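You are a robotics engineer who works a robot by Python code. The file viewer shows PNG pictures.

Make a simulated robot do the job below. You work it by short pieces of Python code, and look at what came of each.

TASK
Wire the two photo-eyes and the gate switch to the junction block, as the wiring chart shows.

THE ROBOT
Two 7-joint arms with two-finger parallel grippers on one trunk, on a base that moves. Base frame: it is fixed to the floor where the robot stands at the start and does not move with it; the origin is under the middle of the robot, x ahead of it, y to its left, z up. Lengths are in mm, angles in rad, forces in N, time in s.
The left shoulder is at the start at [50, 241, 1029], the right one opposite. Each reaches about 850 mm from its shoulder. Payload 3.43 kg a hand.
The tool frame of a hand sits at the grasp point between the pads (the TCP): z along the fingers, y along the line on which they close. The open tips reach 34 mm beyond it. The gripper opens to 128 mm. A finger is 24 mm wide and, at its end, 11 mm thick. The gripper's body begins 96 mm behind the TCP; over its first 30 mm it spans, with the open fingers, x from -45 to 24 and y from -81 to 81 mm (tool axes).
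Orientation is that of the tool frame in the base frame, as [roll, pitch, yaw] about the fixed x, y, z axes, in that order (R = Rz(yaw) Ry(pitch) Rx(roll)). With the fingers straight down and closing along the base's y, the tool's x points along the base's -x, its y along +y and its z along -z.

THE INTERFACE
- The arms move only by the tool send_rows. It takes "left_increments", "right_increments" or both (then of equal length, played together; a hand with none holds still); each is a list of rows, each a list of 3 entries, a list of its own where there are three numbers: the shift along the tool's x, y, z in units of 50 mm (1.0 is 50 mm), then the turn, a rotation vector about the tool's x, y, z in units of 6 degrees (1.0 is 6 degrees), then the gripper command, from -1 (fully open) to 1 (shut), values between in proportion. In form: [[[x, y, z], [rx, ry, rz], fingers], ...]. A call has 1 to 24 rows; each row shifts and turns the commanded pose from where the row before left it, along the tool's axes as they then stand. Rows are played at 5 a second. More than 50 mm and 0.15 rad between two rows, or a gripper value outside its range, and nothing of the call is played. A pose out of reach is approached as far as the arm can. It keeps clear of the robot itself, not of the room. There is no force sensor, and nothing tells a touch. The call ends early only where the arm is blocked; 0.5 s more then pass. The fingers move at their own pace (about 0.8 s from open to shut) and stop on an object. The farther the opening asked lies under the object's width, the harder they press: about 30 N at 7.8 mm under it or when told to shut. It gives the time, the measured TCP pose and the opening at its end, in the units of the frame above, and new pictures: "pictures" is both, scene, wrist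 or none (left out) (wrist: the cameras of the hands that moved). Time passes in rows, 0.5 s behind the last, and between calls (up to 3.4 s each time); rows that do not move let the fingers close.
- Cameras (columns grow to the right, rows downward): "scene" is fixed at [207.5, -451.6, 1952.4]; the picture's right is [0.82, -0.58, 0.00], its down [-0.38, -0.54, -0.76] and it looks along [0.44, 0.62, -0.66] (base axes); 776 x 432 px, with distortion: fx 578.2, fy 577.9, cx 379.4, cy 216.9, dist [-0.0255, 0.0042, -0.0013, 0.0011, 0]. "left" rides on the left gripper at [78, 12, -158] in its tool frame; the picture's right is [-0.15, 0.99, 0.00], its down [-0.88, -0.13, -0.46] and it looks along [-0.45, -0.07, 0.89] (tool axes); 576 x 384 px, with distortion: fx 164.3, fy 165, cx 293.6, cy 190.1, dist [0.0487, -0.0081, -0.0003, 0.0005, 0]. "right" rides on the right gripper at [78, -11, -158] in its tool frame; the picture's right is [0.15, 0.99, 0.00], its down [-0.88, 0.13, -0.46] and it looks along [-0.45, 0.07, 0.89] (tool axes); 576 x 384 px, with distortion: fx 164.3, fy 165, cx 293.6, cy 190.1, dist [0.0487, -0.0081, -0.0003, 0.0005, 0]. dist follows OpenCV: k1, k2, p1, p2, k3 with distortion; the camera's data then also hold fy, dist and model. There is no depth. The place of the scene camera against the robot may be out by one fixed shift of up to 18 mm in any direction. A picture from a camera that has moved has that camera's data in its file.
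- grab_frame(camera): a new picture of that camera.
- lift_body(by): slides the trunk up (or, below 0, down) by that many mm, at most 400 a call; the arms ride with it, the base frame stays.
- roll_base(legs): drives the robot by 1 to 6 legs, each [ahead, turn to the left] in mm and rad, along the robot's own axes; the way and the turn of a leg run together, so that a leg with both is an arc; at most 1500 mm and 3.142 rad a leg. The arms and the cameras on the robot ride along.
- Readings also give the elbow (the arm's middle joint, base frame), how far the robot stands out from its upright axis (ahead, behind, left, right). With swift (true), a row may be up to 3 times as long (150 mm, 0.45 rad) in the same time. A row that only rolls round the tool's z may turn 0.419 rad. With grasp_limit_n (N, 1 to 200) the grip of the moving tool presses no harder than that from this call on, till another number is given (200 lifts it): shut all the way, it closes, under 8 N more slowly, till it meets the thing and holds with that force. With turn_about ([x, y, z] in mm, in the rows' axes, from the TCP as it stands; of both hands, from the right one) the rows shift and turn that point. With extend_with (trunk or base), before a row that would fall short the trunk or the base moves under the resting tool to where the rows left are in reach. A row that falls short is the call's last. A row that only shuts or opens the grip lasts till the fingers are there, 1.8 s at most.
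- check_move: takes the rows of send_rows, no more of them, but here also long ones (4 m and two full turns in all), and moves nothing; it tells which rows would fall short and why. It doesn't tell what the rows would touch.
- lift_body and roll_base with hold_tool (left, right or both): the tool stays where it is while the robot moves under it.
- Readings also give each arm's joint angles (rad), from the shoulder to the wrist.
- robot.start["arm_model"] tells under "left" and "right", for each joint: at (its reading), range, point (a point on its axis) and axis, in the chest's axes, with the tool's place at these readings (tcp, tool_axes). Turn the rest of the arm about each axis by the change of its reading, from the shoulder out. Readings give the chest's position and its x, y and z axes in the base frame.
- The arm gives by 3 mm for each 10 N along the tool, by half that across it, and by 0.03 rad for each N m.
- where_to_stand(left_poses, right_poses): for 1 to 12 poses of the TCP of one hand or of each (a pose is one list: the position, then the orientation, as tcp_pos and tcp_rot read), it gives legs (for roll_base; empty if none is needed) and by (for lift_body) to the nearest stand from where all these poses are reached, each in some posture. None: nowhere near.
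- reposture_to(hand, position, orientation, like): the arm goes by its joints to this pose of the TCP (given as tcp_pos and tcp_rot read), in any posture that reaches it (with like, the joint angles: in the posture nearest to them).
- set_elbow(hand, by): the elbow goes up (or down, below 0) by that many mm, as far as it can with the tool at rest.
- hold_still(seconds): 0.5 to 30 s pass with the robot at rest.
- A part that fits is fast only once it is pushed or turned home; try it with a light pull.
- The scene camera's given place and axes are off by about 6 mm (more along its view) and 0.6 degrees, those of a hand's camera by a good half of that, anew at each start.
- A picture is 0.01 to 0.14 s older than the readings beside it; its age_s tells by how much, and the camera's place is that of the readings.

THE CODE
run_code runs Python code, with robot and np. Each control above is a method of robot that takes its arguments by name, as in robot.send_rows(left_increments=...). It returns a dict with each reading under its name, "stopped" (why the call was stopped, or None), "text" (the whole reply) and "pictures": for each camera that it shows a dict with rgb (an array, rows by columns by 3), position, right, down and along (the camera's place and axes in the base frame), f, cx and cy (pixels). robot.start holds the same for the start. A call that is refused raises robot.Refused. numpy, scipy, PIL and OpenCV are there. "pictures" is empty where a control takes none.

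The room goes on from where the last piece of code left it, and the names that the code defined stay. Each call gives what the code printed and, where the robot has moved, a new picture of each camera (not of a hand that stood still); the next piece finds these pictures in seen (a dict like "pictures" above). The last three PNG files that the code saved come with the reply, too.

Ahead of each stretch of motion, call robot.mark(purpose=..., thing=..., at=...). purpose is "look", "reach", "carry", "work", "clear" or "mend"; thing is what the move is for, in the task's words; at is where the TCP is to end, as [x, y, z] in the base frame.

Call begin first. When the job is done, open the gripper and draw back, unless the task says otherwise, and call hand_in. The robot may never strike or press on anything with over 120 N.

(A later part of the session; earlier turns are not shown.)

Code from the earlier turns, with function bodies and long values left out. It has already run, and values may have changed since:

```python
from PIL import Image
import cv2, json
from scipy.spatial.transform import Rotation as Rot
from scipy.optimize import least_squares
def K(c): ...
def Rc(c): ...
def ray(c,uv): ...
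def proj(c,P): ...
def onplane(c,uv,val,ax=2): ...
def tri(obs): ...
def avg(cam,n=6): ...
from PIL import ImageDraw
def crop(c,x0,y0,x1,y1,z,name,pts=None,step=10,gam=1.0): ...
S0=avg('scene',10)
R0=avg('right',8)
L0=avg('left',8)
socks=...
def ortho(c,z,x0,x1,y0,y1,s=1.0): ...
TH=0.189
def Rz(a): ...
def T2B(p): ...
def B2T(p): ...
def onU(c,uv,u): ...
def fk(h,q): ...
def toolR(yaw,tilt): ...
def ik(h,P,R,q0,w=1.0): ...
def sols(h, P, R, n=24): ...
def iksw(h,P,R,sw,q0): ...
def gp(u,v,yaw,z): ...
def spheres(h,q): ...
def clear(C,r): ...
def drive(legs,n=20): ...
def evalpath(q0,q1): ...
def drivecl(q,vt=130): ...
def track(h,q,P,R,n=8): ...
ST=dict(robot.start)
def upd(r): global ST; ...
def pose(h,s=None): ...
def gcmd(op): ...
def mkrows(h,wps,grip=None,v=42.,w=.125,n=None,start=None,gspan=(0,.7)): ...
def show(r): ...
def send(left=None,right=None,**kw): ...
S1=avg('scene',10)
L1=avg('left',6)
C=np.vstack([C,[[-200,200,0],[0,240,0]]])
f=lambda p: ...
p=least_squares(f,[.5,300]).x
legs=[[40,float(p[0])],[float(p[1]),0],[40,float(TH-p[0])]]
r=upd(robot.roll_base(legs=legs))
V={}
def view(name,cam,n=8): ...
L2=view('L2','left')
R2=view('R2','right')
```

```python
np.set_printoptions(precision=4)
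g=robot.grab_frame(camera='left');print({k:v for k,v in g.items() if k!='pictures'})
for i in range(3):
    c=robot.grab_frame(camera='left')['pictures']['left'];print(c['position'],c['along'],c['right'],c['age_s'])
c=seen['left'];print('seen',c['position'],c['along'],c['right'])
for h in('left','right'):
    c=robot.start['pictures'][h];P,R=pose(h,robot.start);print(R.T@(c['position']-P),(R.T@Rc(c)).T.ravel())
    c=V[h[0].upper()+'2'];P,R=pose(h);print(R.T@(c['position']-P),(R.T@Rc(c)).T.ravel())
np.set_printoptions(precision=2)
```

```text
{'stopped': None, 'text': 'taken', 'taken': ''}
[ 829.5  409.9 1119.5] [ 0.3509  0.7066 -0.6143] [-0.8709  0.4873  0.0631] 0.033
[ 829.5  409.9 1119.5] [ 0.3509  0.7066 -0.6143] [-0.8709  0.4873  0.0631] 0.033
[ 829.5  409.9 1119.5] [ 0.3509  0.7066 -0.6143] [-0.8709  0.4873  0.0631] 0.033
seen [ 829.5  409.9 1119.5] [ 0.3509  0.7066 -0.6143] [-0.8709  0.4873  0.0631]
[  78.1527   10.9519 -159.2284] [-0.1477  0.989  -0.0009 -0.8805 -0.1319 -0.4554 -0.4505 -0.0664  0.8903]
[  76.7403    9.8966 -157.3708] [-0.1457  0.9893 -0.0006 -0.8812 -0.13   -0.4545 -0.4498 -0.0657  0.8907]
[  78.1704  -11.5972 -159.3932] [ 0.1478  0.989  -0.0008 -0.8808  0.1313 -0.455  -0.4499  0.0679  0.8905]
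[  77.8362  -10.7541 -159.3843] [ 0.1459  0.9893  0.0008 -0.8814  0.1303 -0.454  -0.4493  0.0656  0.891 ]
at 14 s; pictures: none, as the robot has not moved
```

```python
def gray(c): 
    if 'g' not in c: c['g']=c['rgb'].astype(np.float32).mean(2)
    return c['g']
o=dict(I4=[(L2,(93.1,88.1)),(R2,(310.8,220.5))],I3=[(L2,(144.5,118.1)),(R2,(325,222.2))],I2=[(L2,(183.2,140.7)),(R2,(339.3,224))],I1=[(L2,(213,158.1)),(R2,(353.3,225.6))],
 pL=[(L2,(418.8,153.3)),(R2,(496,147.5))],corner=[(L2,(458.7,161)),(R2,(551,125.5))])
for k,v in o.items():
    P,e=tri(v);print(k,B2T(P),np.array(e), B2T(tri(v+[(S0,socks[k])])[0]) if k in socks else '')
for z in(810,815,820,825):
    print(z,B2T(onplane(L2,(232.3,150.3),z)),B2T(onplane(L2,(102,60),z)),B2T(onplane(R2,(301,211.5),z)),B2T(onplane(R2,(257,205.3),z)),B2T(onplane(R2,(272.5,207),z)),B2T(onplane(L2,(298,194.3),z)))
crop(R2,380,100,560,240,6,'a.png')
```

```text
I4 [1116.37  171.88  887.12] [0.39 0.39] [1110.44  173.01  894.63]
I3 [1116.26  219.34  886.77] [0.27 0.27] [1107.41  219.35  897.66]
I2 [1115.78  267.21  887.05] [0.29 0.29] [1103.62  264.93  901.73]
I1 [1115.84  314.95  886.22] [0.07 0.07] [1098.37  308.26  907.61]
pL [822.42 635.41 838.42] [2.76 2.76] 
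corner [751.8  742.8  831.08] [1.63 1.63] 
810 [1137.71  353.82  810.  ] [1134.67  147.85  810.  ] [1138.75  146.53  810.  ] [1136.43  -17.34  810.  ] [1135.2    39.32  810.  ] [1136.17  589.63  810.  ]
815 [1133.74  352.09  815.  ] [1130.75  149.45  815.  ] [1135.4   145.74  815.  ] [1133.1   -16.52  815.  ] [1131.89   39.58  815.  ] [1132.22  584.09  815.  ]
820 [1129.76  350.36  820.  ] [1126.82  151.04  820.  ] [1132.05  144.95  820.  ] [1129.78  -15.71  820.  ] [1128.57   39.84  820.  ] [1128.27  578.55  820.  ]
825 [1125.79  348.63  825.  ] [1122.9   152.64  825.  ] [1128.71  144.16  825.  ] [1126.45  -14.9   825.  ] [1125.26   40.1   825.  ] [1124.32  573.01  825.  ]
at 14 s; pictures: a.png
```

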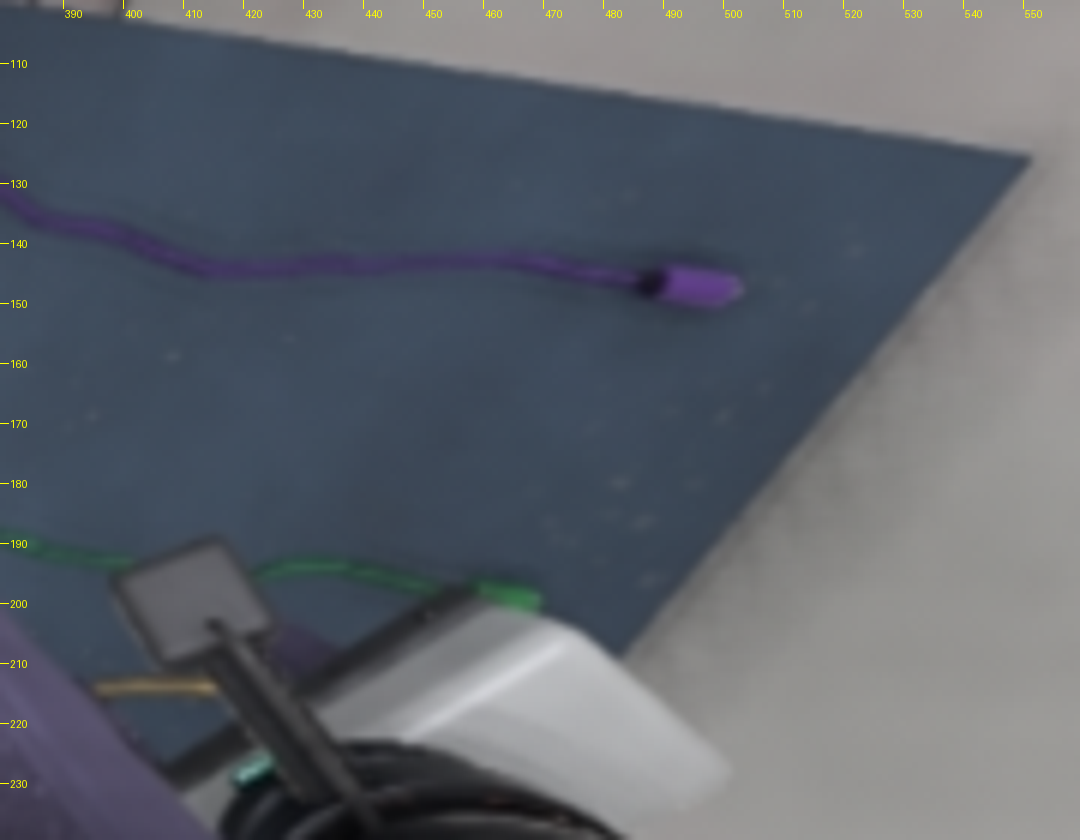

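```python
ZT=834.
pts=[tri(o[k])[0] for k in('I4','I3','I2','I1')];uv=[socks[k] for k in('I4','I3','I2','I1')]
for c,p,s_,z in[(L2,(458.7,161),(223.7,213),ZT),(R2,(203.7,67.3),(472,404.5),ZT),(R2,(260.7,112.3),(441.7,343.3),ZT+8),(R2,(264.2,167.7),(475,303),ZT+8),(R2,(250.3,189.5),(508,293.2),ZT+8),(L2,(418.8,153.3),(265,214.3),ZT+8),(L2,(353,189.5),(305.3,186.3),ZT+8),(L2,(298,194.3),(356,181.3),ZT)]:
    pts.append(onplane(c,p,z));uv.append(s_);print(B2T(pts[-1]))
def adj(c,x):
    d=dict(c);R=Rc(c)@Rot.from_rotvec(x[3:6]).as_matrix();d['position']=c['position']+x[:3];d['right'],d['down'],d['along']=R.T;return d
s=least_squares(lambda x:np.r_[(proj(adj(S1,x),np.array(pts))-np.array(uv)).ravel()/.7,x[:3]/15,x[3:]/.01],np.zeros(6),x_scale=[1,1,1,.001,.001,.001]);print(s.x[:3],s.x[3:]*1000,s.fun)
SX=s.x;SC=adj(S1,SX)
UF=1116.
for k,v in socks.items(): print(k,onU(SC,v,UF))
print('L2 U',onU(L2,(305.7,212.5),UF),onU(L2,(276.6,195.6),UF),'R2 G',onU(R2,(262.5,214.3),UF))
print('tops',onU(SC,(356,153),UF),onU(SC,(343,145.7),UF),onU(SC,(470,218),UF),onU(SC,(520.5,246.5),UF),onU(SC,(502,237),UF),onU(L2,(222.5,190.5),UF),'plunger',onU(SC,(518.7,231.7),UF+25))
for n,p in dict(yL=(334.7,179.6),yLboot=(339,182.7),gL=(305.3,186.3),pL=(265,214.3),yR=(508,293.2),gR=(475,303),pR=(441.7,343.3)).items(): print(n,B2T(onplane(SC,p,ZT+8)))
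# finger outline in the tool frame
for c,ps in((L2,[(311,162),(317.5,160),(325,172.5),(332,173),(361,221)]),(R2,[(244,160.5),(238.5,160),(226,171.5),(217,171.5),(170,215),(347,176),(351.5,174.7),(364,191.5),(371,193),(420,245)])):
    for p in ps:
        o_,d=ray(c,p);o_=c['R'].T@(o_-c['P']);d=c['R'].T@d;print(c['cam'],p,o_+d*(12-o_[0])/d[0])
```

```text
[753.06 734.93 834.  ]
[ 755.03 -155.17  834.  ]
[826.67 -16.71 842.  ]
[976.4    2.53 842.  ]
[1057.76  -36.84  842.  ]
[822.84 626.14 842.  ]
[985.83 646.91 842.  ]
[1117.21  563.04  834.  ]
[ 31.72  24.34 -30.22] [-5.42  0.55 -1.11] [-0.44 -0.02 -0.2   0.11 -0.19  0.05 -0.23  0.67  0.2  -2.06 -0.58 -0.6   0.8   0.72  0.46 -0.37  0.13 -0.33  1.32  1.41 -0.64  0.45 -0.64  0.08  2.11  1.62 -2.01 -0.54
  0.05 -0.11]
U [1116.    587.44  886.43]
Lo [1116.    472.48  886.9 ]
I1 [1116.    314.6   888.03]
I2 [1116.    266.94  887.19]
I3 [1116.    218.71  887.59]
I4 [1116.    170.66  888.09]
G [1116.     12.55  887.86]
L2 U [1116.    590.03  884.54] [1116.    473.16  885.91] R2 G [1116.     14.44  887.62]
tops [1116.    555.87  943.67] [1116.    611.5   943.13] [1116.    138.32  944.66] [1116.    -14.32  945.91] [1116.     39.19  942.6 ] [1116.    345.07  941.66] plunger [1141.     10.62  962.14]
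yL [1071.91  607.64  842.  ]
yLboot [1070.51  586.88  842.  ]
gL [987.76 647.1  842.  ]
pL [823.64 631.46 842.  ]
yR [1056.97  -37.11  842.  ]
gR [975.2   2.6 842. ]
pR [826.87 -14.91 842.  ]
left (311, 162) [12.  22.4 41.3]
left (317.5, 160) [12.   31.04 45.5 ]
left (325, 172.5) [12.   32.96  1.03]
left (332, 173) [12.   39.26 -2.8 ]
left (361, 221) [ 12.    39.94 -79.75]
right (244, 160.5) [ 12.   -60.68  31.09]
right (238.5, 160) [ 12.   -66.76  30.02]
right (226, 171.5) [ 12.   -67.37  -8.33]
right (217, 171.5) [ 12.   -74.6  -11.25]
right (170, 215) [ 12.   -72.34 -80.42]
right (347, 176) [12.   64.52 27.66]
right (351.5, 174.7) [12.   72.4  34.75]
right (364, 191.5) [ 12.    70.42 -11.38]
right (371, 193) [ 12.    77.03 -12.76]
right (420, 245) [ 12.    78.4  -80.98]
at 14 s; pictures: none, as the robot has not moved
```

```python
def TP(u,v,z,yaw,tilt,roll=0):
    R=toolR(yaw+TH,tilt)
    if roll: R=Rot.from_rotvec(roll*np.array([np.cos(yaw+TH),np.sin(yaw+TH),0])).as_matrix()@R
    return T2B([u,v,z]),R
def chest():
    return np.array(ST['chest position']),np.array(ST['chest axes']).T
def predict(h,wps):
    c,A=chest();q=np.array(ST[h+'_joint angles'])
    for P,R in wps:
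        q,e=track(h,q,A.T@(P-c),A.T@R,5);print('  pred',q,round(e,1),'elbow',B2T(c+A@fk(h,q)[2][3]))
TL=np.radians(20)
w=[TP(1062,597,945,1.52,TL)]
predict('left',w+[TP(1072,598,870,1.52,TL),TP(1060,590,915,0,TL)])
rows=mkrows('left',w,grip=gcmd(34));print(len(rows),robot.check_move(left_increments=rows)['text'])
robot.mark(purpose='reach',thing='yellow lead, left plug',at=T2B([1072,598,870]).tolist())
r=send(left=rows)
L3=view('L3','left');crop(L3,150,20,450,250,4,'a.png',step=20)
```

```text
pred [ 2.15  0.66 -2.56  1.2   1.88 -1.3   1.81] 0.0 elbow [ 772.31  554.08 1253.22]
  pred [ 1.97  0.63 -2.56  1.13  1.87 -1.17  1.84] 0.0 elbow [ 795.28  546.53 1215.36]
  pred [ 2.19  1.07 -2.44  1.47  1.8  -0.96  0.27] 0.0 elbow [ 691.71  637.36 1210.83]
8 every row is in reach
stopped: None | t 16.0
left T [1063.77  596.26  944.6 ] yaw 1.515 tilt 0.349 roll 0.003 open 33.8 elbow [ 768.21  581.93 1204.  ] q [ 1.96  0.8  -2.13  1.19  1.59 -1.51  1.84]
right T [ 873.95   76.06 1163.  ] yaw 0.005 tilt 0.001 roll 0.001 open 128.0 elbow [ 827.51 -185.88 1263.4 ] q [ 2.01  0.31 -1.22  1.58 -1.1   2.01 -1.69]
at 16 s; pictures: scene, left, a.png
```

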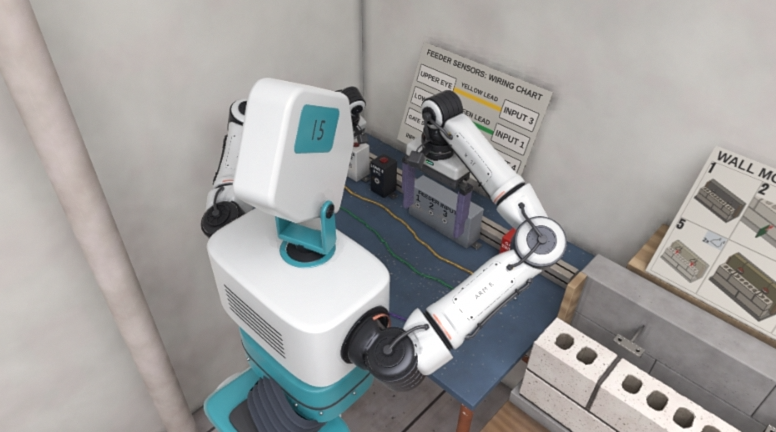

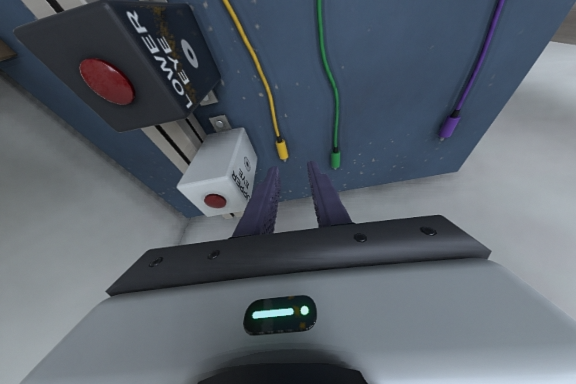

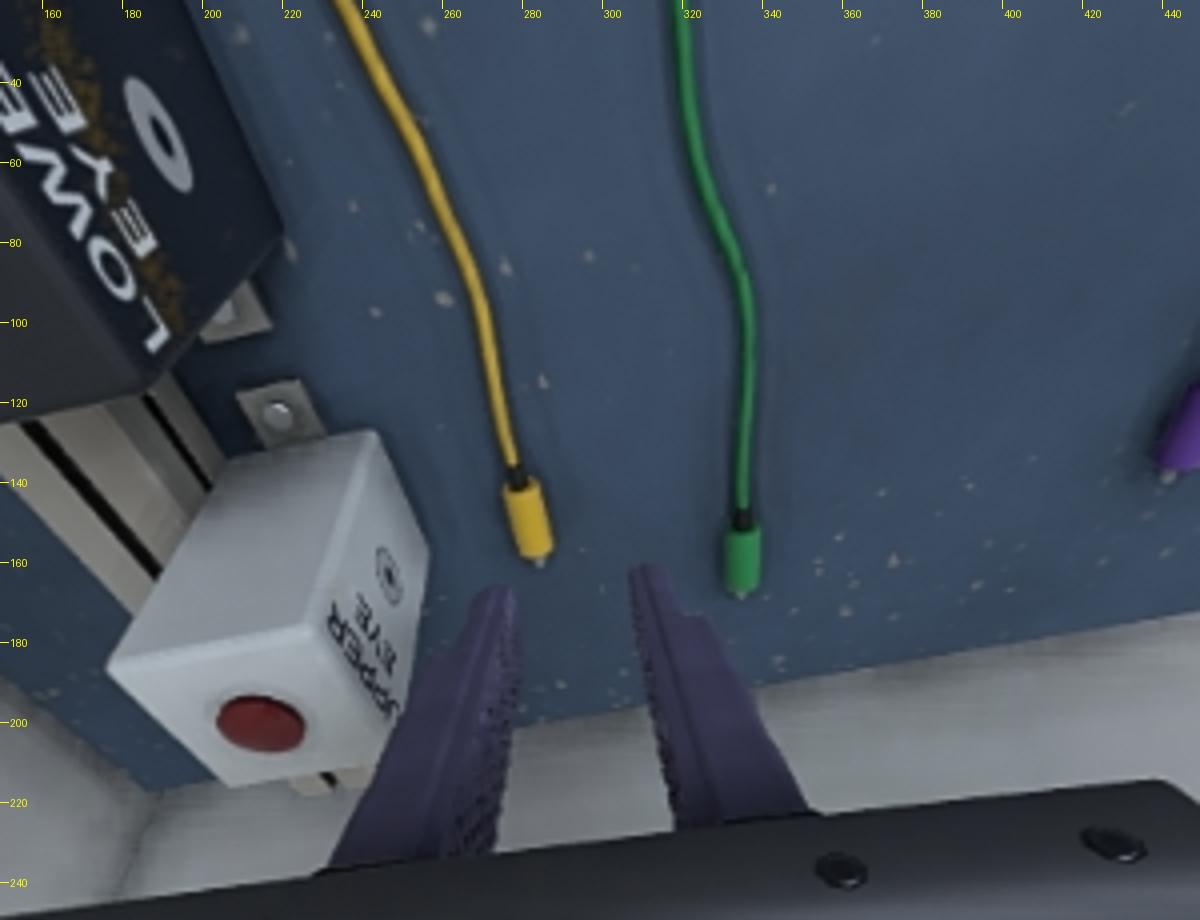

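```python
c=robot.grab_frame(camera='right')['pictures']['right'];np.set_printoptions(precision=4)
print(c['position'],R2['position'],c['along'],R2['along']);print(L3['R'].T@(L3['position']-L3['P']),(L3['R'].T@Rc(L3)).T.ravel())
np.set_printoptions(precision=2)
from scipy import ndimage as ndi
def specks(c,thr=5):
    rgb=c['rgb'].astype(np.float32);g=rgb[...,0]
    bg=np.stack([ndi.median_filter(rgb[...,i],11) for i in range(3)],-1)
    blue=(bg[...,2]-bg[...,0]>14)&(bg[...,1]-bg[...,0]>7)&(bg[...,2]>bg[...,1]+3)
    d=ndi.gaussian_filter(g-bg[...,0],.7)
    dg=ndi.gaussian_filter(rgb[...,1]-bg[...,1],.7);db=ndi.gaussian_filter(rgb[...,2]-bg[...,2],.7)
    mx=(d==ndi.maximum_filter(d,5))&(d>thr)&ndi.binary_erosion(blue,iterations=3)&(dg>.35*d)&(db>-.1*d)&(db<1.1*d)
    out=[]
    for y,x in zip(*np.nonzero(mx)):
        if min(x,y)<6 or x>569 or y>377: continue
        w=d[y-5:y+6,x-5:x+6];m=w>.45*d[y,x];lb,_=ndi.label(m);m=lb==lb[5,5]
        if m[0].any() or m[-1].any() or m[:,0].any() or m[:,-1].any() or w[m].max()>d[y,x] or w.min()<-9: continue
        cy,cx=ndi.center_of_mass((w-.45*d[y,x])*m);out.append((x-5+cx,y-5+cy,d[y,x]))
    return np.array(out).reshape(-1,3)
I=Image.new('RGB',(1152,1500))
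for i,c in enumerate((L2,L3,R2)):
    c['sp']=specks(c);print(len(c['sp']));I.paste(crop(c,0,0,576,250,2,None,c['sp'],step=100),(0,500*i))
I.save('a.png')
```

```text
[ 770.5  213.2 1320.8] [ 769.7  214.3 1321.4] [ 0.4284  0.1511 -0.8909] [ 0.4287  0.1523 -0.8905]
[  77.0811   11.8627 -159.005 ] [-0.1453  0.9894 -0.0007 -0.8815 -0.1297 -0.454  -0.4493 -0.0654  0.891 ]
66
54
74
at 16 s; pictures: a.png
```

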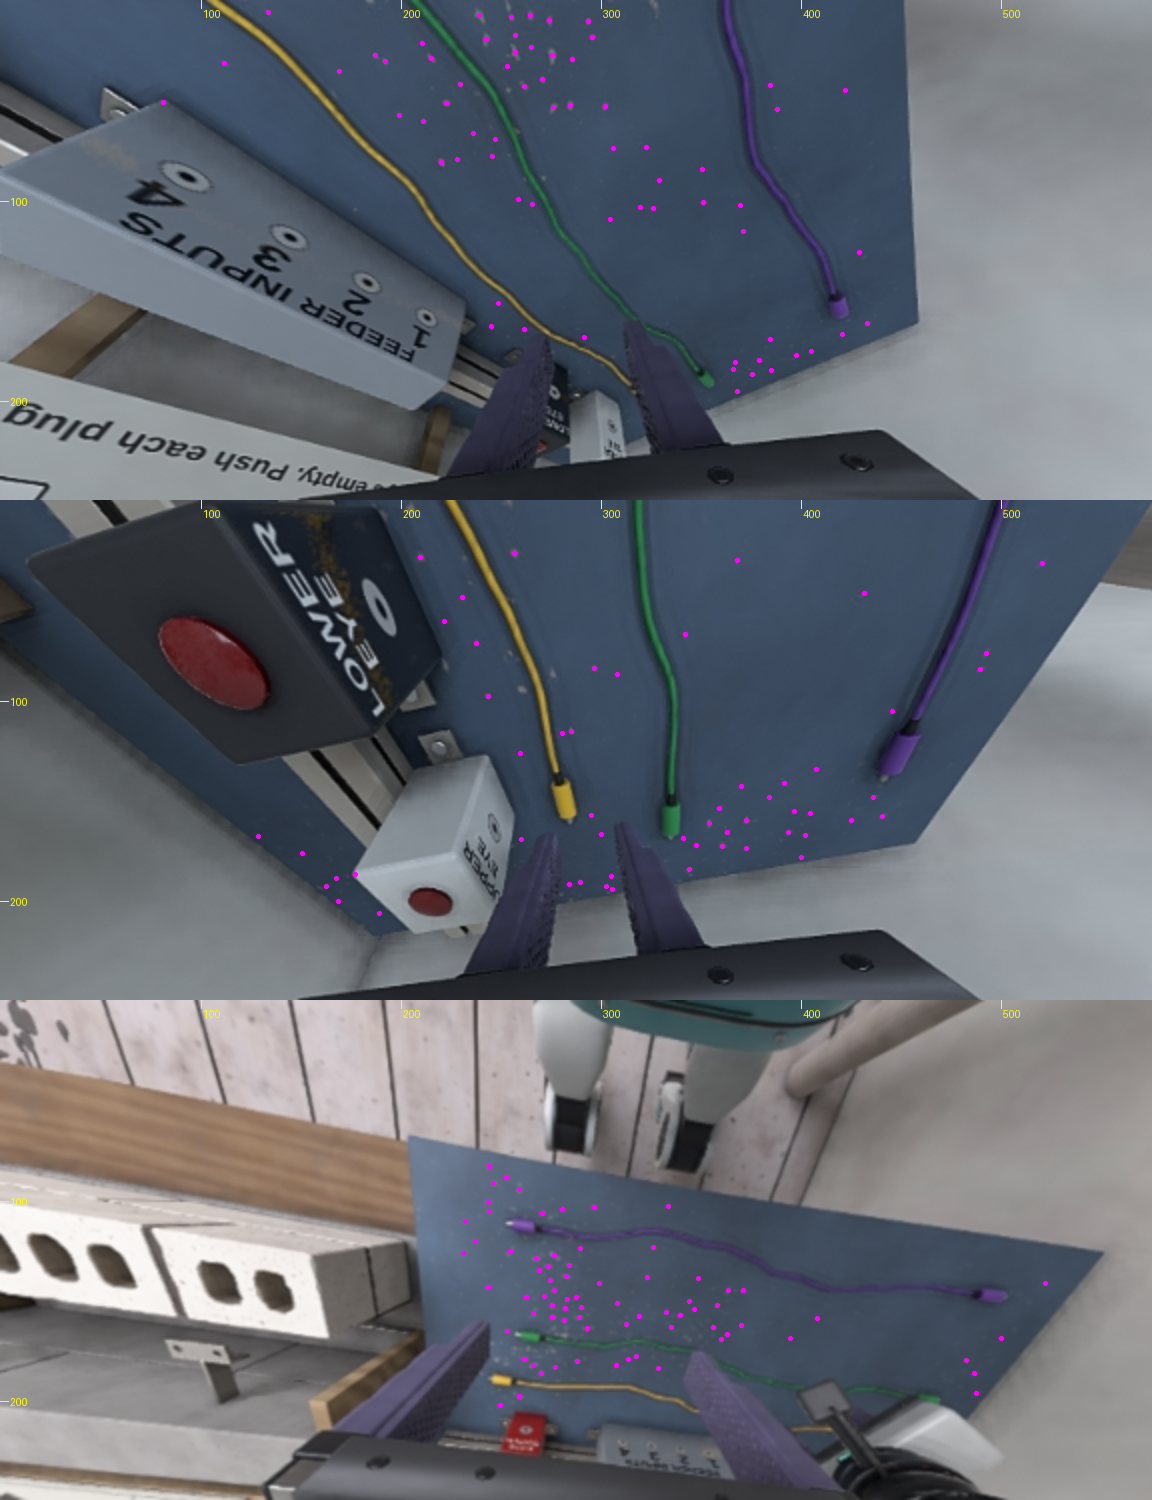

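```python
def specks(c,thr=5):
    rgb=c['rgb'].astype(np.float32)
    bg=cv2.medianBlur(c['rgb'],21).astype(np.float32)
    blue=(bg[...,2]-bg[...,0]>14)&(bg[...,1]-bg[...,0]>6)&(bg[...,2]>bg[...,1]+3)
    d,dg,db=[ndi.gaussian_filter(rgb[...,i]-bg[...,i],.7) for i in range(3)]
    mx=(d==ndi.maximum_filter(d,5))&(d>thr)&ndi.binary_erosion(blue,iterations=3)&(dg>.3*d)&(db>-.1*d)&(db<1.1*d)
    out=[];W=7
    for y,x in zip(*np.nonzero(mx)):
        if min(x,y)<W+1 or x>574-W or y>382-W: continue
        w=d[y-W:y+W+1,x-W:x+W+1];b=np.median(w);pk=d[y,x]-b
        if pk<thr: continue
        m=w-b>.45*pk;lb,_=ndi.label(m);m=lb==lb[W,W]
        if m[0].any() or m[-1].any() or m[:,0].any() or m[:,-1].any() or w[m].max()>d[y,x] or (w[ndi.binary_dilation(m,iterations=2)]-b).min()<-8-.15*pk: continue
        cy,cx=ndi.center_of_mass((w-b-.45*pk)*m);out.append((x-W+cx,y-W+cy,pk))
    return np.array(out).reshape(-1,3)
def nominal(h):
    s=1 if h=='left' else -1
    r=np.array([-.1466*s,.9892,0]);a=np.array([-.4498,-.0665*s,.8907]);r/=np.linalg.norm(r);a-=r*(a@r);a/=np.linalg.norm(a)
    return np.array([77.7,11.4*s,-158.8]),np.array([r,np.cross(a,r),a]).T
def prep(c):
    t,M=nominal(c['cam']);R2_=Rc(c)@M.T
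    c['Rm']=c['R']@Rot.from_rotvec(.5*Rot.from_matrix(c['R'].T@R2_).as_rotvec()).as_matrix()
    c['Pm']=.5*(c['P']+c['position']-c['Rm']@t);c['dx']=np.zeros(6);c['sp']=specks(c)
HE={'left':np.zeros(6),'right':np.zeros(6)}
def toolpose(c,dx=None):
    dx=c['dx'] if dx is None else dx
    return c['Pm']+dx[:3],Rot.from_rotvec(dx[3:]*1e-3).as_matrix()@c['Rm']
def mount(h,he=None):
    he=HE[h] if he is None else he;t,M=nominal(h);return t+he[:3],Rot.from_rotvec(he[3:]*1e-3).as_matrix()@M
def CC(c,he=None,dx=None):
    P,R=toolpose(c,dx);t,M=mount(c['cam'],he);d=dict(c);d['position']=P+R@t;d['right'],d['down'],d['along']=(R@M).T;return d
def CT(c):  # camera in its tool frame
    t,M=mount(c['cam']);d=dict(c);d['position']=t;d['right'],d['down'],d['along']=M.T;return d
def undist(c,uv): return cv2.undistortPointsIter(np.array(uv,float).reshape(-1,1,2),K(c),np.array(c['dist'],float),None,None,(3,100,1e-9))[:,0]
def plane_many(c,uv,z):
    p=undist(c,uv);d=np.c_[p,np.ones(len(p))]@Rc(c).T;return c['position']+d*((z-c['position'][2])/d[:,2])[:,None]
def fproj(c,pos,R,P):
    q=(P-pos)@R;x=q[:,0]/q[:,2];y=q[:,1]/q[:,2];r2=x*x+y*y;k1,k2,p1,p2,_=c['dist'];k=1+k1*r2+k2*r2*r2
    return np.c_[c['f']*(x*k+2*p1*x*y+p2*(r2+2*x*x))+c['cx'],c['fy']*(y*k+p1*(r2+2*y*y)+2*p2*x*y)+c['cy']]
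OBS={}  # name -> {view:(u,v,sigma)}
def ob(name,vw,uv,sg=.3): OBS.setdefault(name,{})[vw]=(uv[0],uv[1],sg)
PT={}
def match(names,tol):
    al=[]
    for n in names:
        c=CC(V[n])
        if len(c['sp'])==0: continue
        P=plane_many(c,c['sp'][:,:2],ZT)
        for p,s in zip(P,c['sp']):
            t=B2T(p);D=np.linalg.norm(p-c['position'])
            if 755<t[0]<1300 and -155<t[1]<735 and D<800: al.append((D,n,p,s))
    al.sort(key=lambda a:a[0]);tr=[];pos=np.zeros((0,2))
    for D,n,p,s in al:
        if len(tr):
            c=V[n]['_cc'] if False else None
            dd=np.linalg.norm(pos-p[:2],axis=1);k=dd.argmin();tl=tol*max(1,D/300)
            if dd[k]<tl:
                if n not in tr[k] and (np.sort(dd)[1] if len(dd)>1 else 99)>1.5*dd[k]: tr[k][n]=s
                continue
        tr.append({n:s});pos=np.vstack([pos,p[:2]])
    return [(p,t) for p,t in zip(pos,tr) if len(t)>1]
from scipy.sparse import lil_matrix
EXTRA=[]
def BA(names=None,tol=2.5,verbose=True,nf=25):
    global ZT
    names=names or [n for n in V if V[n]['cam']!='scene' and 'Pm' in V[n]]
    tr=match(names,tol);pn=[k for k,v in OBS.items() if sum(n in names for n in v)>1]
    for k in pn:
        if k not in PT: PT[k]=tri([(CC(V[n]),o[:2]) for n,o in OBS[k].items() if n in names])[0]
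    nv=len(names);i0=13+6*nv;i1=i0+3*len(pn)
    x0=np.r_[HE['left'],HE['right'],ZT,np.concatenate([V[n]['dx'] for n in names]),np.ravel([PT[k] for k in pn]),np.ravel([p for p,t in tr])]
    per=[]
    for n in names:
        a=[(j,*OBS[k][n]) for j,k in enumerate(pn) if n in OBS[k]]+[(len(pn)+j,t[n][0],t[n][1],.3 if t[n][2]>12 else .45) for j,(p,t) in enumerate(tr) if n in t]
        per.append(np.array(a).reshape(-1,4))
    sg=np.array([2.5]*3+[5.]*3);sv=np.array([.45]*3+[.9]*3)
    def res(x,raw=False):
        P=np.vstack([x[i0:i1].reshape(-1,3),np.c_[x[i1:].reshape(-1,2),np.full(len(tr),x[12])]]);out=[]
        for i,n in enumerate(names):
            c=V[n];he=x[:6] if c['cam']=='left' else x[6:12];Pp,R=toolpose(c,x[13+6*i:19+6*i]);t,M=mount(c['cam'],he);a=per[i]
            e=(fproj(c,Pp+R@t,R@M,P[a[:,0].astype(int)])-a[:,1:3])
            if raw: out.append(e);continue
            e=e/a[:,3:];r2=(e**2).sum(1,keepdims=True)+1e-12;out.append((e*np.sqrt(4*np.log1p(r2/4)/r2)).ravel())
        if raw: return out
        return np.r_[np.concatenate(out),x[:6]/sg,x[6:12]/sg,(x[13:i0].reshape(-1,6)/sv).ravel(),np.ravel([f(x[:6],x[6:12]) for f in EXTRA])]
    m=len(res(x0));S=lil_matrix((m,len(x0)),dtype=int);k=0
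    for i,n in enumerate(names):
        for j in per[i][:,0].astype(int):
            S[k:k+2,(0 if V[n]['cam']=='left' else 6):(6 if V[n]['cam']=='left' else 12)]=1;S[k:k+2,13+6*i:19+6*i]=1
            if j<len(pn): S[k:k+2,i0+3*j:i0+3*j+3]=1
            else: jj=i1+2*(j-len(pn));S[k:k+2,jj:jj+2]=1;S[k:k+2,12]=1
            k+=2
    for j in list(range(12))+list(range(13,i0)): S[k,j]=1;k+=1
    S[k:,:12]=1
    from scipy.optimize._numdiff import approx_derivative,group_columns
    S=S.tocsr();gr=group_columns(S);x=x0.copy();f=res(x);lam=1e-4
    for it in range(nf):
        J=approx_derivative(res,x,method='2-point',abs_step=1e-4,f0=f,sparsity=(S,gr));H=(J.T@J).toarray();g=J.T@f
        for _ in range(8):
            dx=-np.linalg.solve(H+lam*np.eye(len(x)),g);f2=res(x+dx)
            if f2@f2<=f@f: break
            lam*=10
        dd=f@f-f2@f2
        if dd<0: break
        x=x+dx;f=f2;lam=max(lam/10,1e-6)
        if dd<.02: break
    sd=np.sqrt(np.diag(np.linalg.inv(H+1e-8*np.eye(len(x)))))
    HE['left']=x[:6];HE['right']=x[6:12];ZT=float(x[12])
    for i,n in enumerate(names): V[n]['dx']=x[13+6*i:19+6*i]
    for j,k in enumerate(pn): PT[k]=x[i0+3*j:i0+3*j+3]
    if verbose:
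        print('tracks',len(tr),'ZT %.2f +- %.2f'%(ZT,sd[12]),'HE L',x[:6],sd[:6],'\n   R',x[6:12],sd[6:12])
        for n,e in list(zip(names,res(x,True)))[-int(verbose if verbose>1 else 99):]: print(' ',n,len(e),'med %.2f'%(np.median(np.linalg.norm(e,axis=1)) if len(e) else 0),V[n]['dx'])
        print(' ','; '.join('%s %s'%(k,B2T(PT[k])) for k in pn))
def view(name,cam,n=8):
    c=avg(cam,n);c['cam']=cam
    if cam!='scene':
        c['P'],c['R']=pose(cam);c['open']=ST[cam+'_opening'];prep(c)
    V[name]=c;return c
for c in(L2,R2,L3): prep(c)
for k in('I4','I3','I2','I1'): ob(k,'L2',o[k][0][1]);ob(k,'R2',o[k][1][1],.5)
ob('U','L2',(305.7,212.5),.5);ob('U','L3',(246.5,163.5),.4);ob('Lo','L2',(276.6,195.6),.4);ob('Lo','L3',(189.2,53.7),.4)
ob('corner','L2',(458.7,161),.6);ob('corner','R2',(551,125.5),.8);ob('corner','L3',(457.5,171.5),.8)
ob('wFR','L2',(298,194.3),.6);ob('wFR','L3',(243,126.8),.6)
BA(tol=4);BA(tol=3);BA(tol=2.5)
```

```text
tracks 10 ZT 826.67 +- 4.84 HE L [-3.69  0.19  2.71  2.14 -4.65  5.02] [1.91 1.91 2.24 3.68 4.25 3.64] 
   R [ 0.43 -0.82 -1.   -1.42 -1.07  0.92] [2.1  2.15 2.25 3.62 3.88 3.47]
  L2 18 med 0.06 [ 0.22  0.01  0.07  0.1  -0.04 -0.25]
  R2 15 med 0.29 [-0.01 -0.03  0.03  0.07 -0.02 -0.02]
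  L3 4 med 0.33 [-0.21  0.02 -0.1  -0.01  0.01  0.06]
  I4 [1122.44  173.33  881.73]; I3 [1122.84  221.81  881.48]; I2 [1122.64  270.7   881.91]; I1 [1123.11  319.58  881.55]; U [1128.68  604.92  877.91]; Lo [1129.4   485.14  877.82]; corner [752.09 764.06 821.2 ]; wFR [1129.42  576.79  825.95]
tracks 19 ZT 820.45 +- 2.83 HE L [-3.83  0.54  3.61  1.52 -1.9   5.75] [1.82 1.87 2.07 3.16 3.54 3.53] 
   R [ 1.18 -2.17 -1.67  0.13 -0.07 -0.75] [2.04 2.06 2.17 3.48 3.77 3.6 ]
  L2 27 med 0.07 [ 0.21  0.08 -0.2  -0.08 -0.12 -0.36]
  R2 14 med 0.33 [-0.02 -0.08  0.05  0.04 -0.    0.04]
  L3 14 med 0.06 [-0.19  0.    0.15  0.02  0.19  0.14]
  I4 [1123.88  172.75  878.28]; I3 [1124.24  221.66  877.97]; I2 [1123.95  270.96  878.43]; I1 [1124.23  320.17  878.19]; U [1129.15  606.27  874.8 ]; Lo [1128.82  486.27  874.91]; corner [750.93 764.9  819.27]; wFR [1129.51  577.34  823.19]
tracks 20 ZT 820.06 +- 2.77 HE L [-4.01  0.5   3.7   0.87 -0.84  6.12] [1.8  1.87 2.07 3.   3.16 3.48] 
   R [ 1.29 -2.23 -1.67  0.2   0.19 -0.77] [2.03 2.06 2.17 3.48 3.75 3.6 ]
  L2 28 med 0.06 [ 0.22  0.08 -0.2  -0.08 -0.13 -0.33]
  R2 14 med 0.33 [-0.03 -0.08  0.05  0.04  0.    0.05]
  L3 15 med 0.06 [-0.2   0.    0.15 -0.02  0.21  0.11]
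  I4 [1123.87  172.73  877.91]; I3 [1124.23  221.67  877.59]; I2 [1123.93  270.99  878.03]; I1 [1124.19  320.22  877.79]; U [1129.24  606.56  874.15]; Lo [1128.83  486.28  874.5 ]; corner [750.69 765.02 819.11]; wFR [1129.48  577.44  822.63]
at 16 s; pictures: none, as the robot has not moved
```

```python
import matplotlib
matplotlib.use('Agg');import matplotlib.pyplot as plt
fig,ax=plt.subplots(figsize=(14,8))
for n,m in(('L2','r+'),('L3','gx'),('R2','b.')):
    P=plane_many(CC(V[n]),V[n]['sp'][:,:2],ZT)@Rz(-TH).T;ax.plot(-P[:,1],P[:,0],m)
ax.set_xlim(-780,100);ax.set_ylim(750,1200);ax.set_aspect('equal');fig.tight_layout();fig.savefig('a.png')
I=Image.new('RGB',(1440,960))
for i,(c,x,y) in enumerate([(L0,222,165),(L1,252,158),(L3,256,158),(L0,340,145),(L1,302,150),(L3,298,150)]):
    I.paste(crop(c,x,y,x+30,y+30,16,None,step=5,gam=.7),(480*(i%3),480*(i//3)))
I.save('b.png')
```

```text
Traceback (most recent call last):
  File "code22", line 2, in <module>
    import matplotlib
ModuleNotFoundError: No module named 'matplotlib'
at 16 s; pictures: none, as the robot has not moved
```

```python
def plotsp(names,name,box=(750,1200,-100,780),z=1.6):
    I=Image.new('RGB',(int((box[3]-box[2])*z),int((box[1]-box[0])*z)),'white');d=ImageDraw.Draw(I)
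    for n,col,rr in zip(names,('red','green','blue','black','orange'),(2,4,6,8,10)):
        for p in plane_many(CC(V[n]),V[n]['sp'][:,:2],ZT)@Rz(-TH).T:
            x=(box[3]-p[1])*z;y=(box[1]-p[0])*z;d.ellipse([x-rr,y-rr,x+rr,y+rr],outline=col)
    I.save(name)
plotsp(('L2','L3','R2'),'a.png')
I=Image.new('RGB',(1440,960))
for i,(c,x,y) in enumerate([(L0,222,165),(L1,252,158),(L3,256,158),(L0,340,145),(L1,302,150),(L3,298,150)]):
    I.paste(crop(c,x,y,x+30,y+30,16,None,step=5,gam=.7),(480*(i%3),480*(i//3)))
I.save('b.png')
```

```text
at 16 s; pictures: a.png, b.png
```

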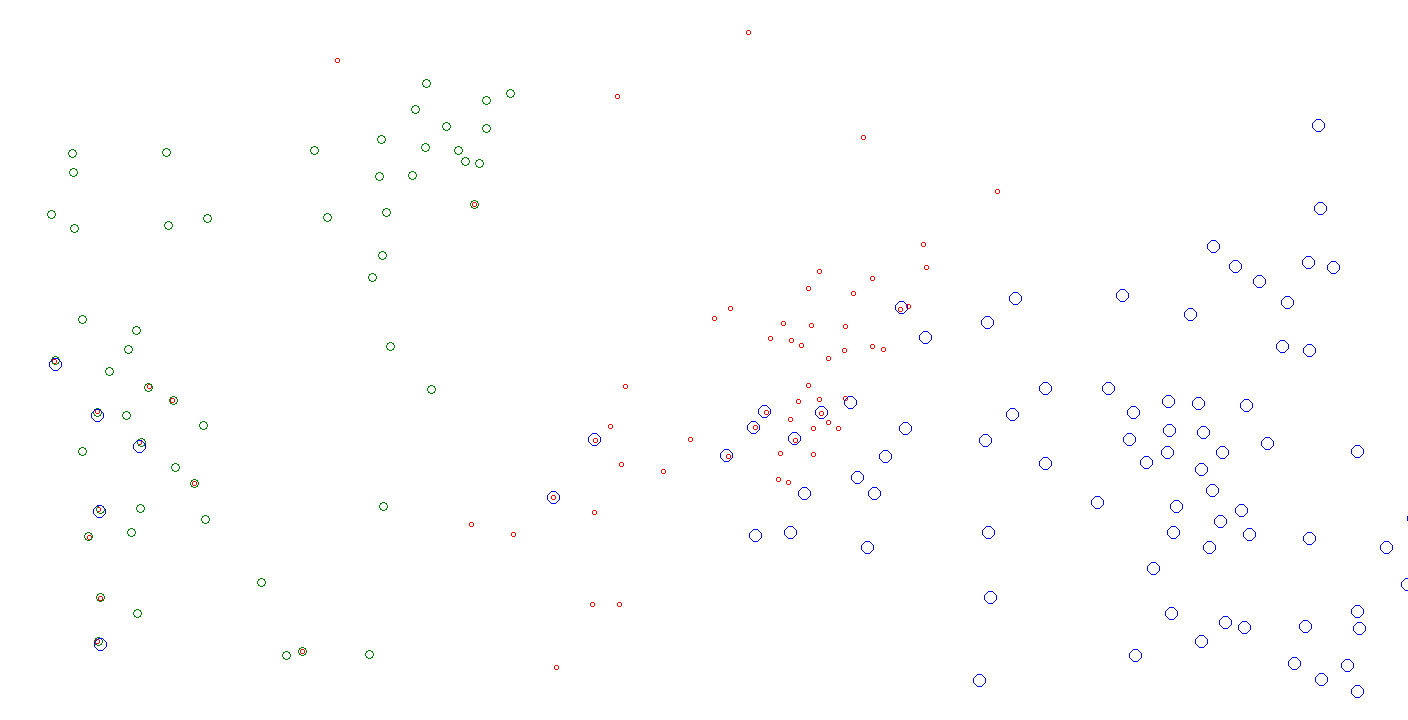

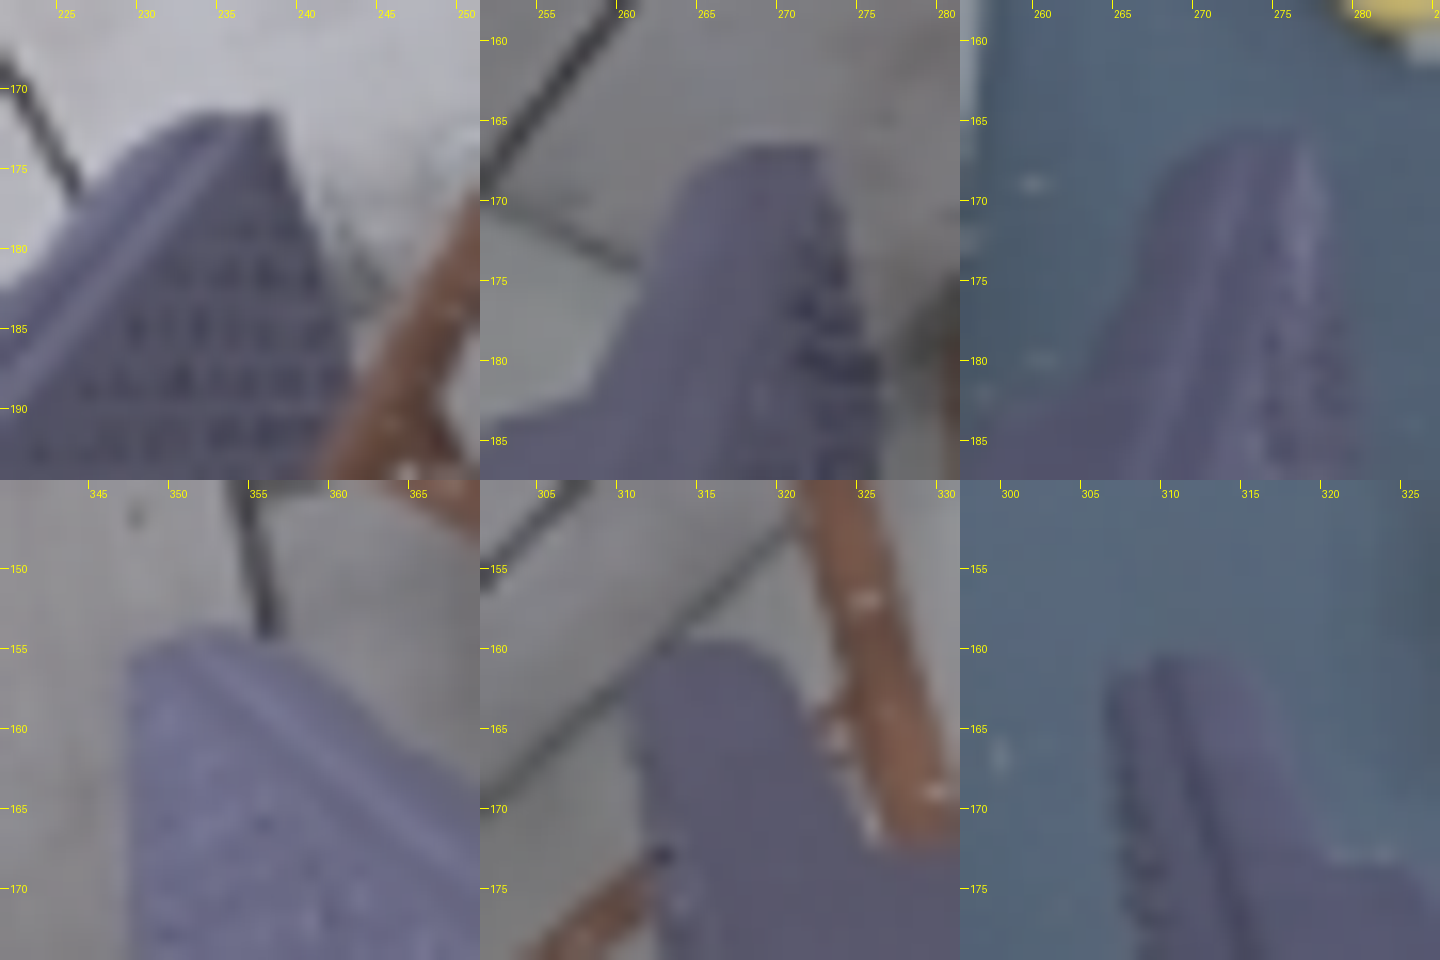

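```python
I=Image.new('RGB',(1440,1080))
items=[(L3,157,262),(L3,214,255),(L3,360,237),(L3,428,231),(R2,189,231),(R2,243,236),(R2,362,251),(R2,410,256),(R0,240,168),(R0,349,183),(R2,240,168),(R2,349,183)]
for i,(c,x,y) in enumerate(items):
    I.paste(crop(c,x-15,y-15,x+15,y+15,12,None,step=5,gam=.6),(360*(i%4),360*(i//4)))
I.save('a.png')
```

```text
at 16 s; pictures: a.png
```

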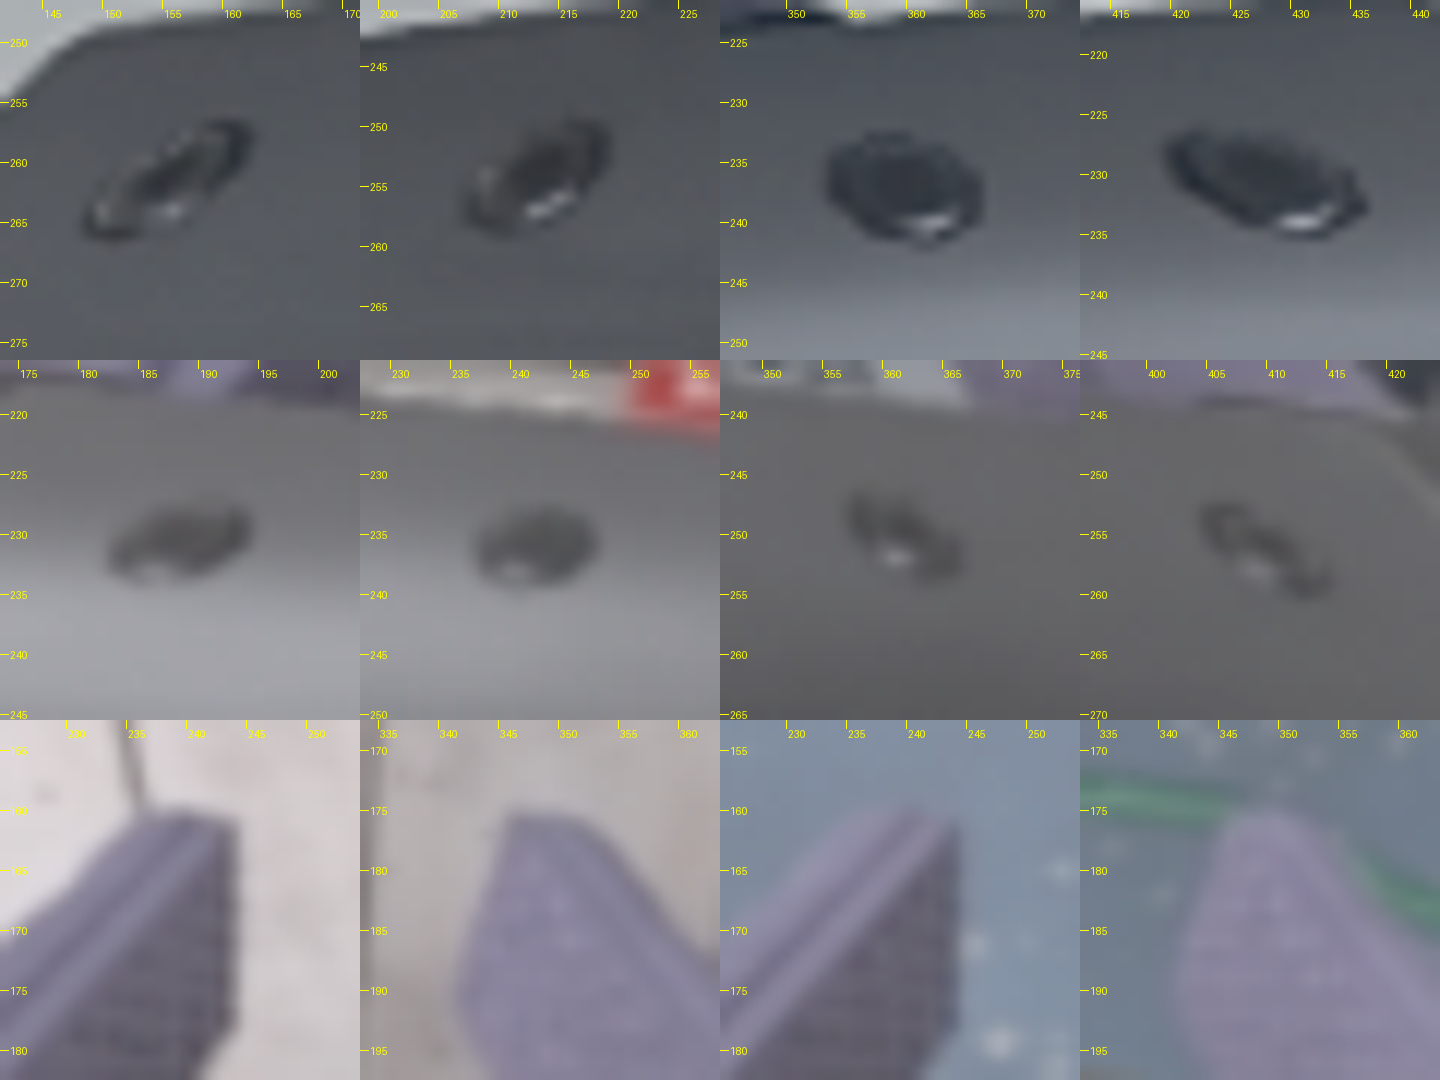

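```python
def gres(x):
    he={'left':x[:6],'right':x[6:12]};tx,tz,tx2,dy,sx,sz,y1,y2=x[12:];out=[]
    def pr(h,P):
        t,M=mount(h,he[h]);return fproj(L3,t,M,np.array(P,float))
    for h,op,a,b in(('left',128,(238.7,171.5),(347.4,155.7)),('left',44,(272.9,166.4),(310.4,161)),('left',33.9,(277,165.8),(306.5,161.7)),('right',128,(244.3,160.7),(345.8,175.1))):
        out.append((pr(h,[[tx,-op/2-dy,tz],[tx,op/2+dy,tz]])-[a,b]).ravel()/.3)
    out.append((pr('right',[[tx2,-64-dy,tz],[tx2,64+dy,tz]])-[(244.3,178.8),(341.2,191.5)]).ravel()/[.3,1.5,.3,1.5])
    out.append((pr('left',[[tx2,64+dy,tz]])-[(347.4,173.5)]).ravel()/[.3,1.5])
    for h,u in(('left',[(155.6,261.4),(213.4,254.3),(359.8,236.9),(428,230.8)]),('right',[(188.4,230.8),(242.1,236.1),(361.9,250.2),(410,256.2)])):
        out.append((pr(h,[[sx,y,sz] for y in(-y2,-y1,y1,y2)])-u).ravel()/.3)
    for h in he:
        M=nominal(h)[1];out.append(M.T@he[h][:3]/[2.5,2.5,7]);out.append(he[h][3:]/5)
    out.append([(tx-11.5)/.7,(tz-33.7)/.5,(tx2+11.5)/.7,dy/.5,(sx-24)/1.5])
    return np.concatenate(out)
s=least_squares(gres,np.r_[np.zeros(12),12,34,-12,0,24,-105,30,60.]);print(s.x,'\n',s.fun)
Cv=np.linalg.inv(s.jac.T@s.jac);print(np.sqrt(np.diag(Cv)))
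HE0=s.x[:12].copy();LI=np.linalg.cholesky(np.linalg.inv(Cv[:12,:12]+np.eye(12)*.01)).T
import inspect
EXTRA[:]=[lambda a,b:LI@(np.r_[a,b]-HE0)]
HE['left']=HE0[:6].copy();HE['right']=HE0[6:].copy()
```

```text
[  -6.57   -0.92    6.56   -2.98   -0.23    0.53    2.96   -1.68   -4.32    1.99   -2.48    0.12   11.66   33.72  -11.28    0.35   23.08 -103.96   29.08   53.05] 
 [-0.78 -0.33  0.24 -0.49  0.54  0.32  1.1   0.08  0.88  0.3  -0.29 -0.14  0.6   0.17  0.47  0.28  0.09 -0.61 -0.91 -0.34 -0.02  0.49 -0.66  0.56  0.48 -0.8   0.56  1.13
 -0.84 -0.75 -0.4  -0.12  0.14  0.47  0.37 -0.41 -0.22 -0.08  0.02  1.17  1.27 -0.6  -0.05  0.11 -0.49 -0.34 -0.76  0.4  -0.5   0.02  0.22  0.04  0.31  0.69 -0.61]
[0.78 0.35 1.   1.51 3.38 1.79 0.85 0.43 1.03 1.72 3.47 2.02 0.56 0.49 0.6  0.23 0.98 1.24 0.52 0.94]
at 16 s; pictures: none, as the robot has not moved
```

```python
import types
co=BA.__code__
print([c for c in co.co_consts if isinstance(c,(float,tuple))])
BA.__code__=co.replace(co_consts=tuple(50. if (isinstance(c,float) and c in(2.5,5.)) else c for c in co.co_consts))
PT.clear();ZT=822.
BA(tol=4,verbose=False);BA(tol=3,verbose=False);BA(tol=2.5)
crop(L3,265,128,305,168,24,'a.png',step=5)
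```

```text
[0.3, 0.45, 2.5, 5.0, 0.9, ('dtype',), ('approx_derivative', 'group_columns'), 0.0001, ('method', 'abs_step', 'f0', 'sparsity'), 1e-06, 0.02, 1e-08, ('axis',), (False,)]
tracks 19 ZT 818.10 +- 1.28 HE L [-6.68 -0.74  6.64 -2.37  0.07  1.44] [0.66 0.28 0.89 1.19 2.26 1.48] 
   R [ 3.   -1.83 -4.25  1.45 -3.54 -0.18] [0.69 0.32 0.92 1.26 2.03 1.63]
  L2 27 med 0.05 [ 0.03 -0.05 -0.2  -0.23 -0.02 -0.25]
  R2 13 med 0.20 [ 0.08 -0.    0.05  0.07 -0.16 -0.02]
  L3 15 med 0.06 [-0.11  0.06  0.15  0.03  0.16  0.05]
  I4 [1131.3   174.8   871.45]; I3 [1131.4   224.69  871.11]; I2 [1130.95  274.99  871.43]; I1 [1131.36  325.35  870.69]; U [1129.75  610.33  872.09]; Lo [1130.06  490.08  872.39]; corner [750.27 766.89 817.73]; wFR [1130.11  581.2   820.53]
at 16 s; pictures: a.png
```

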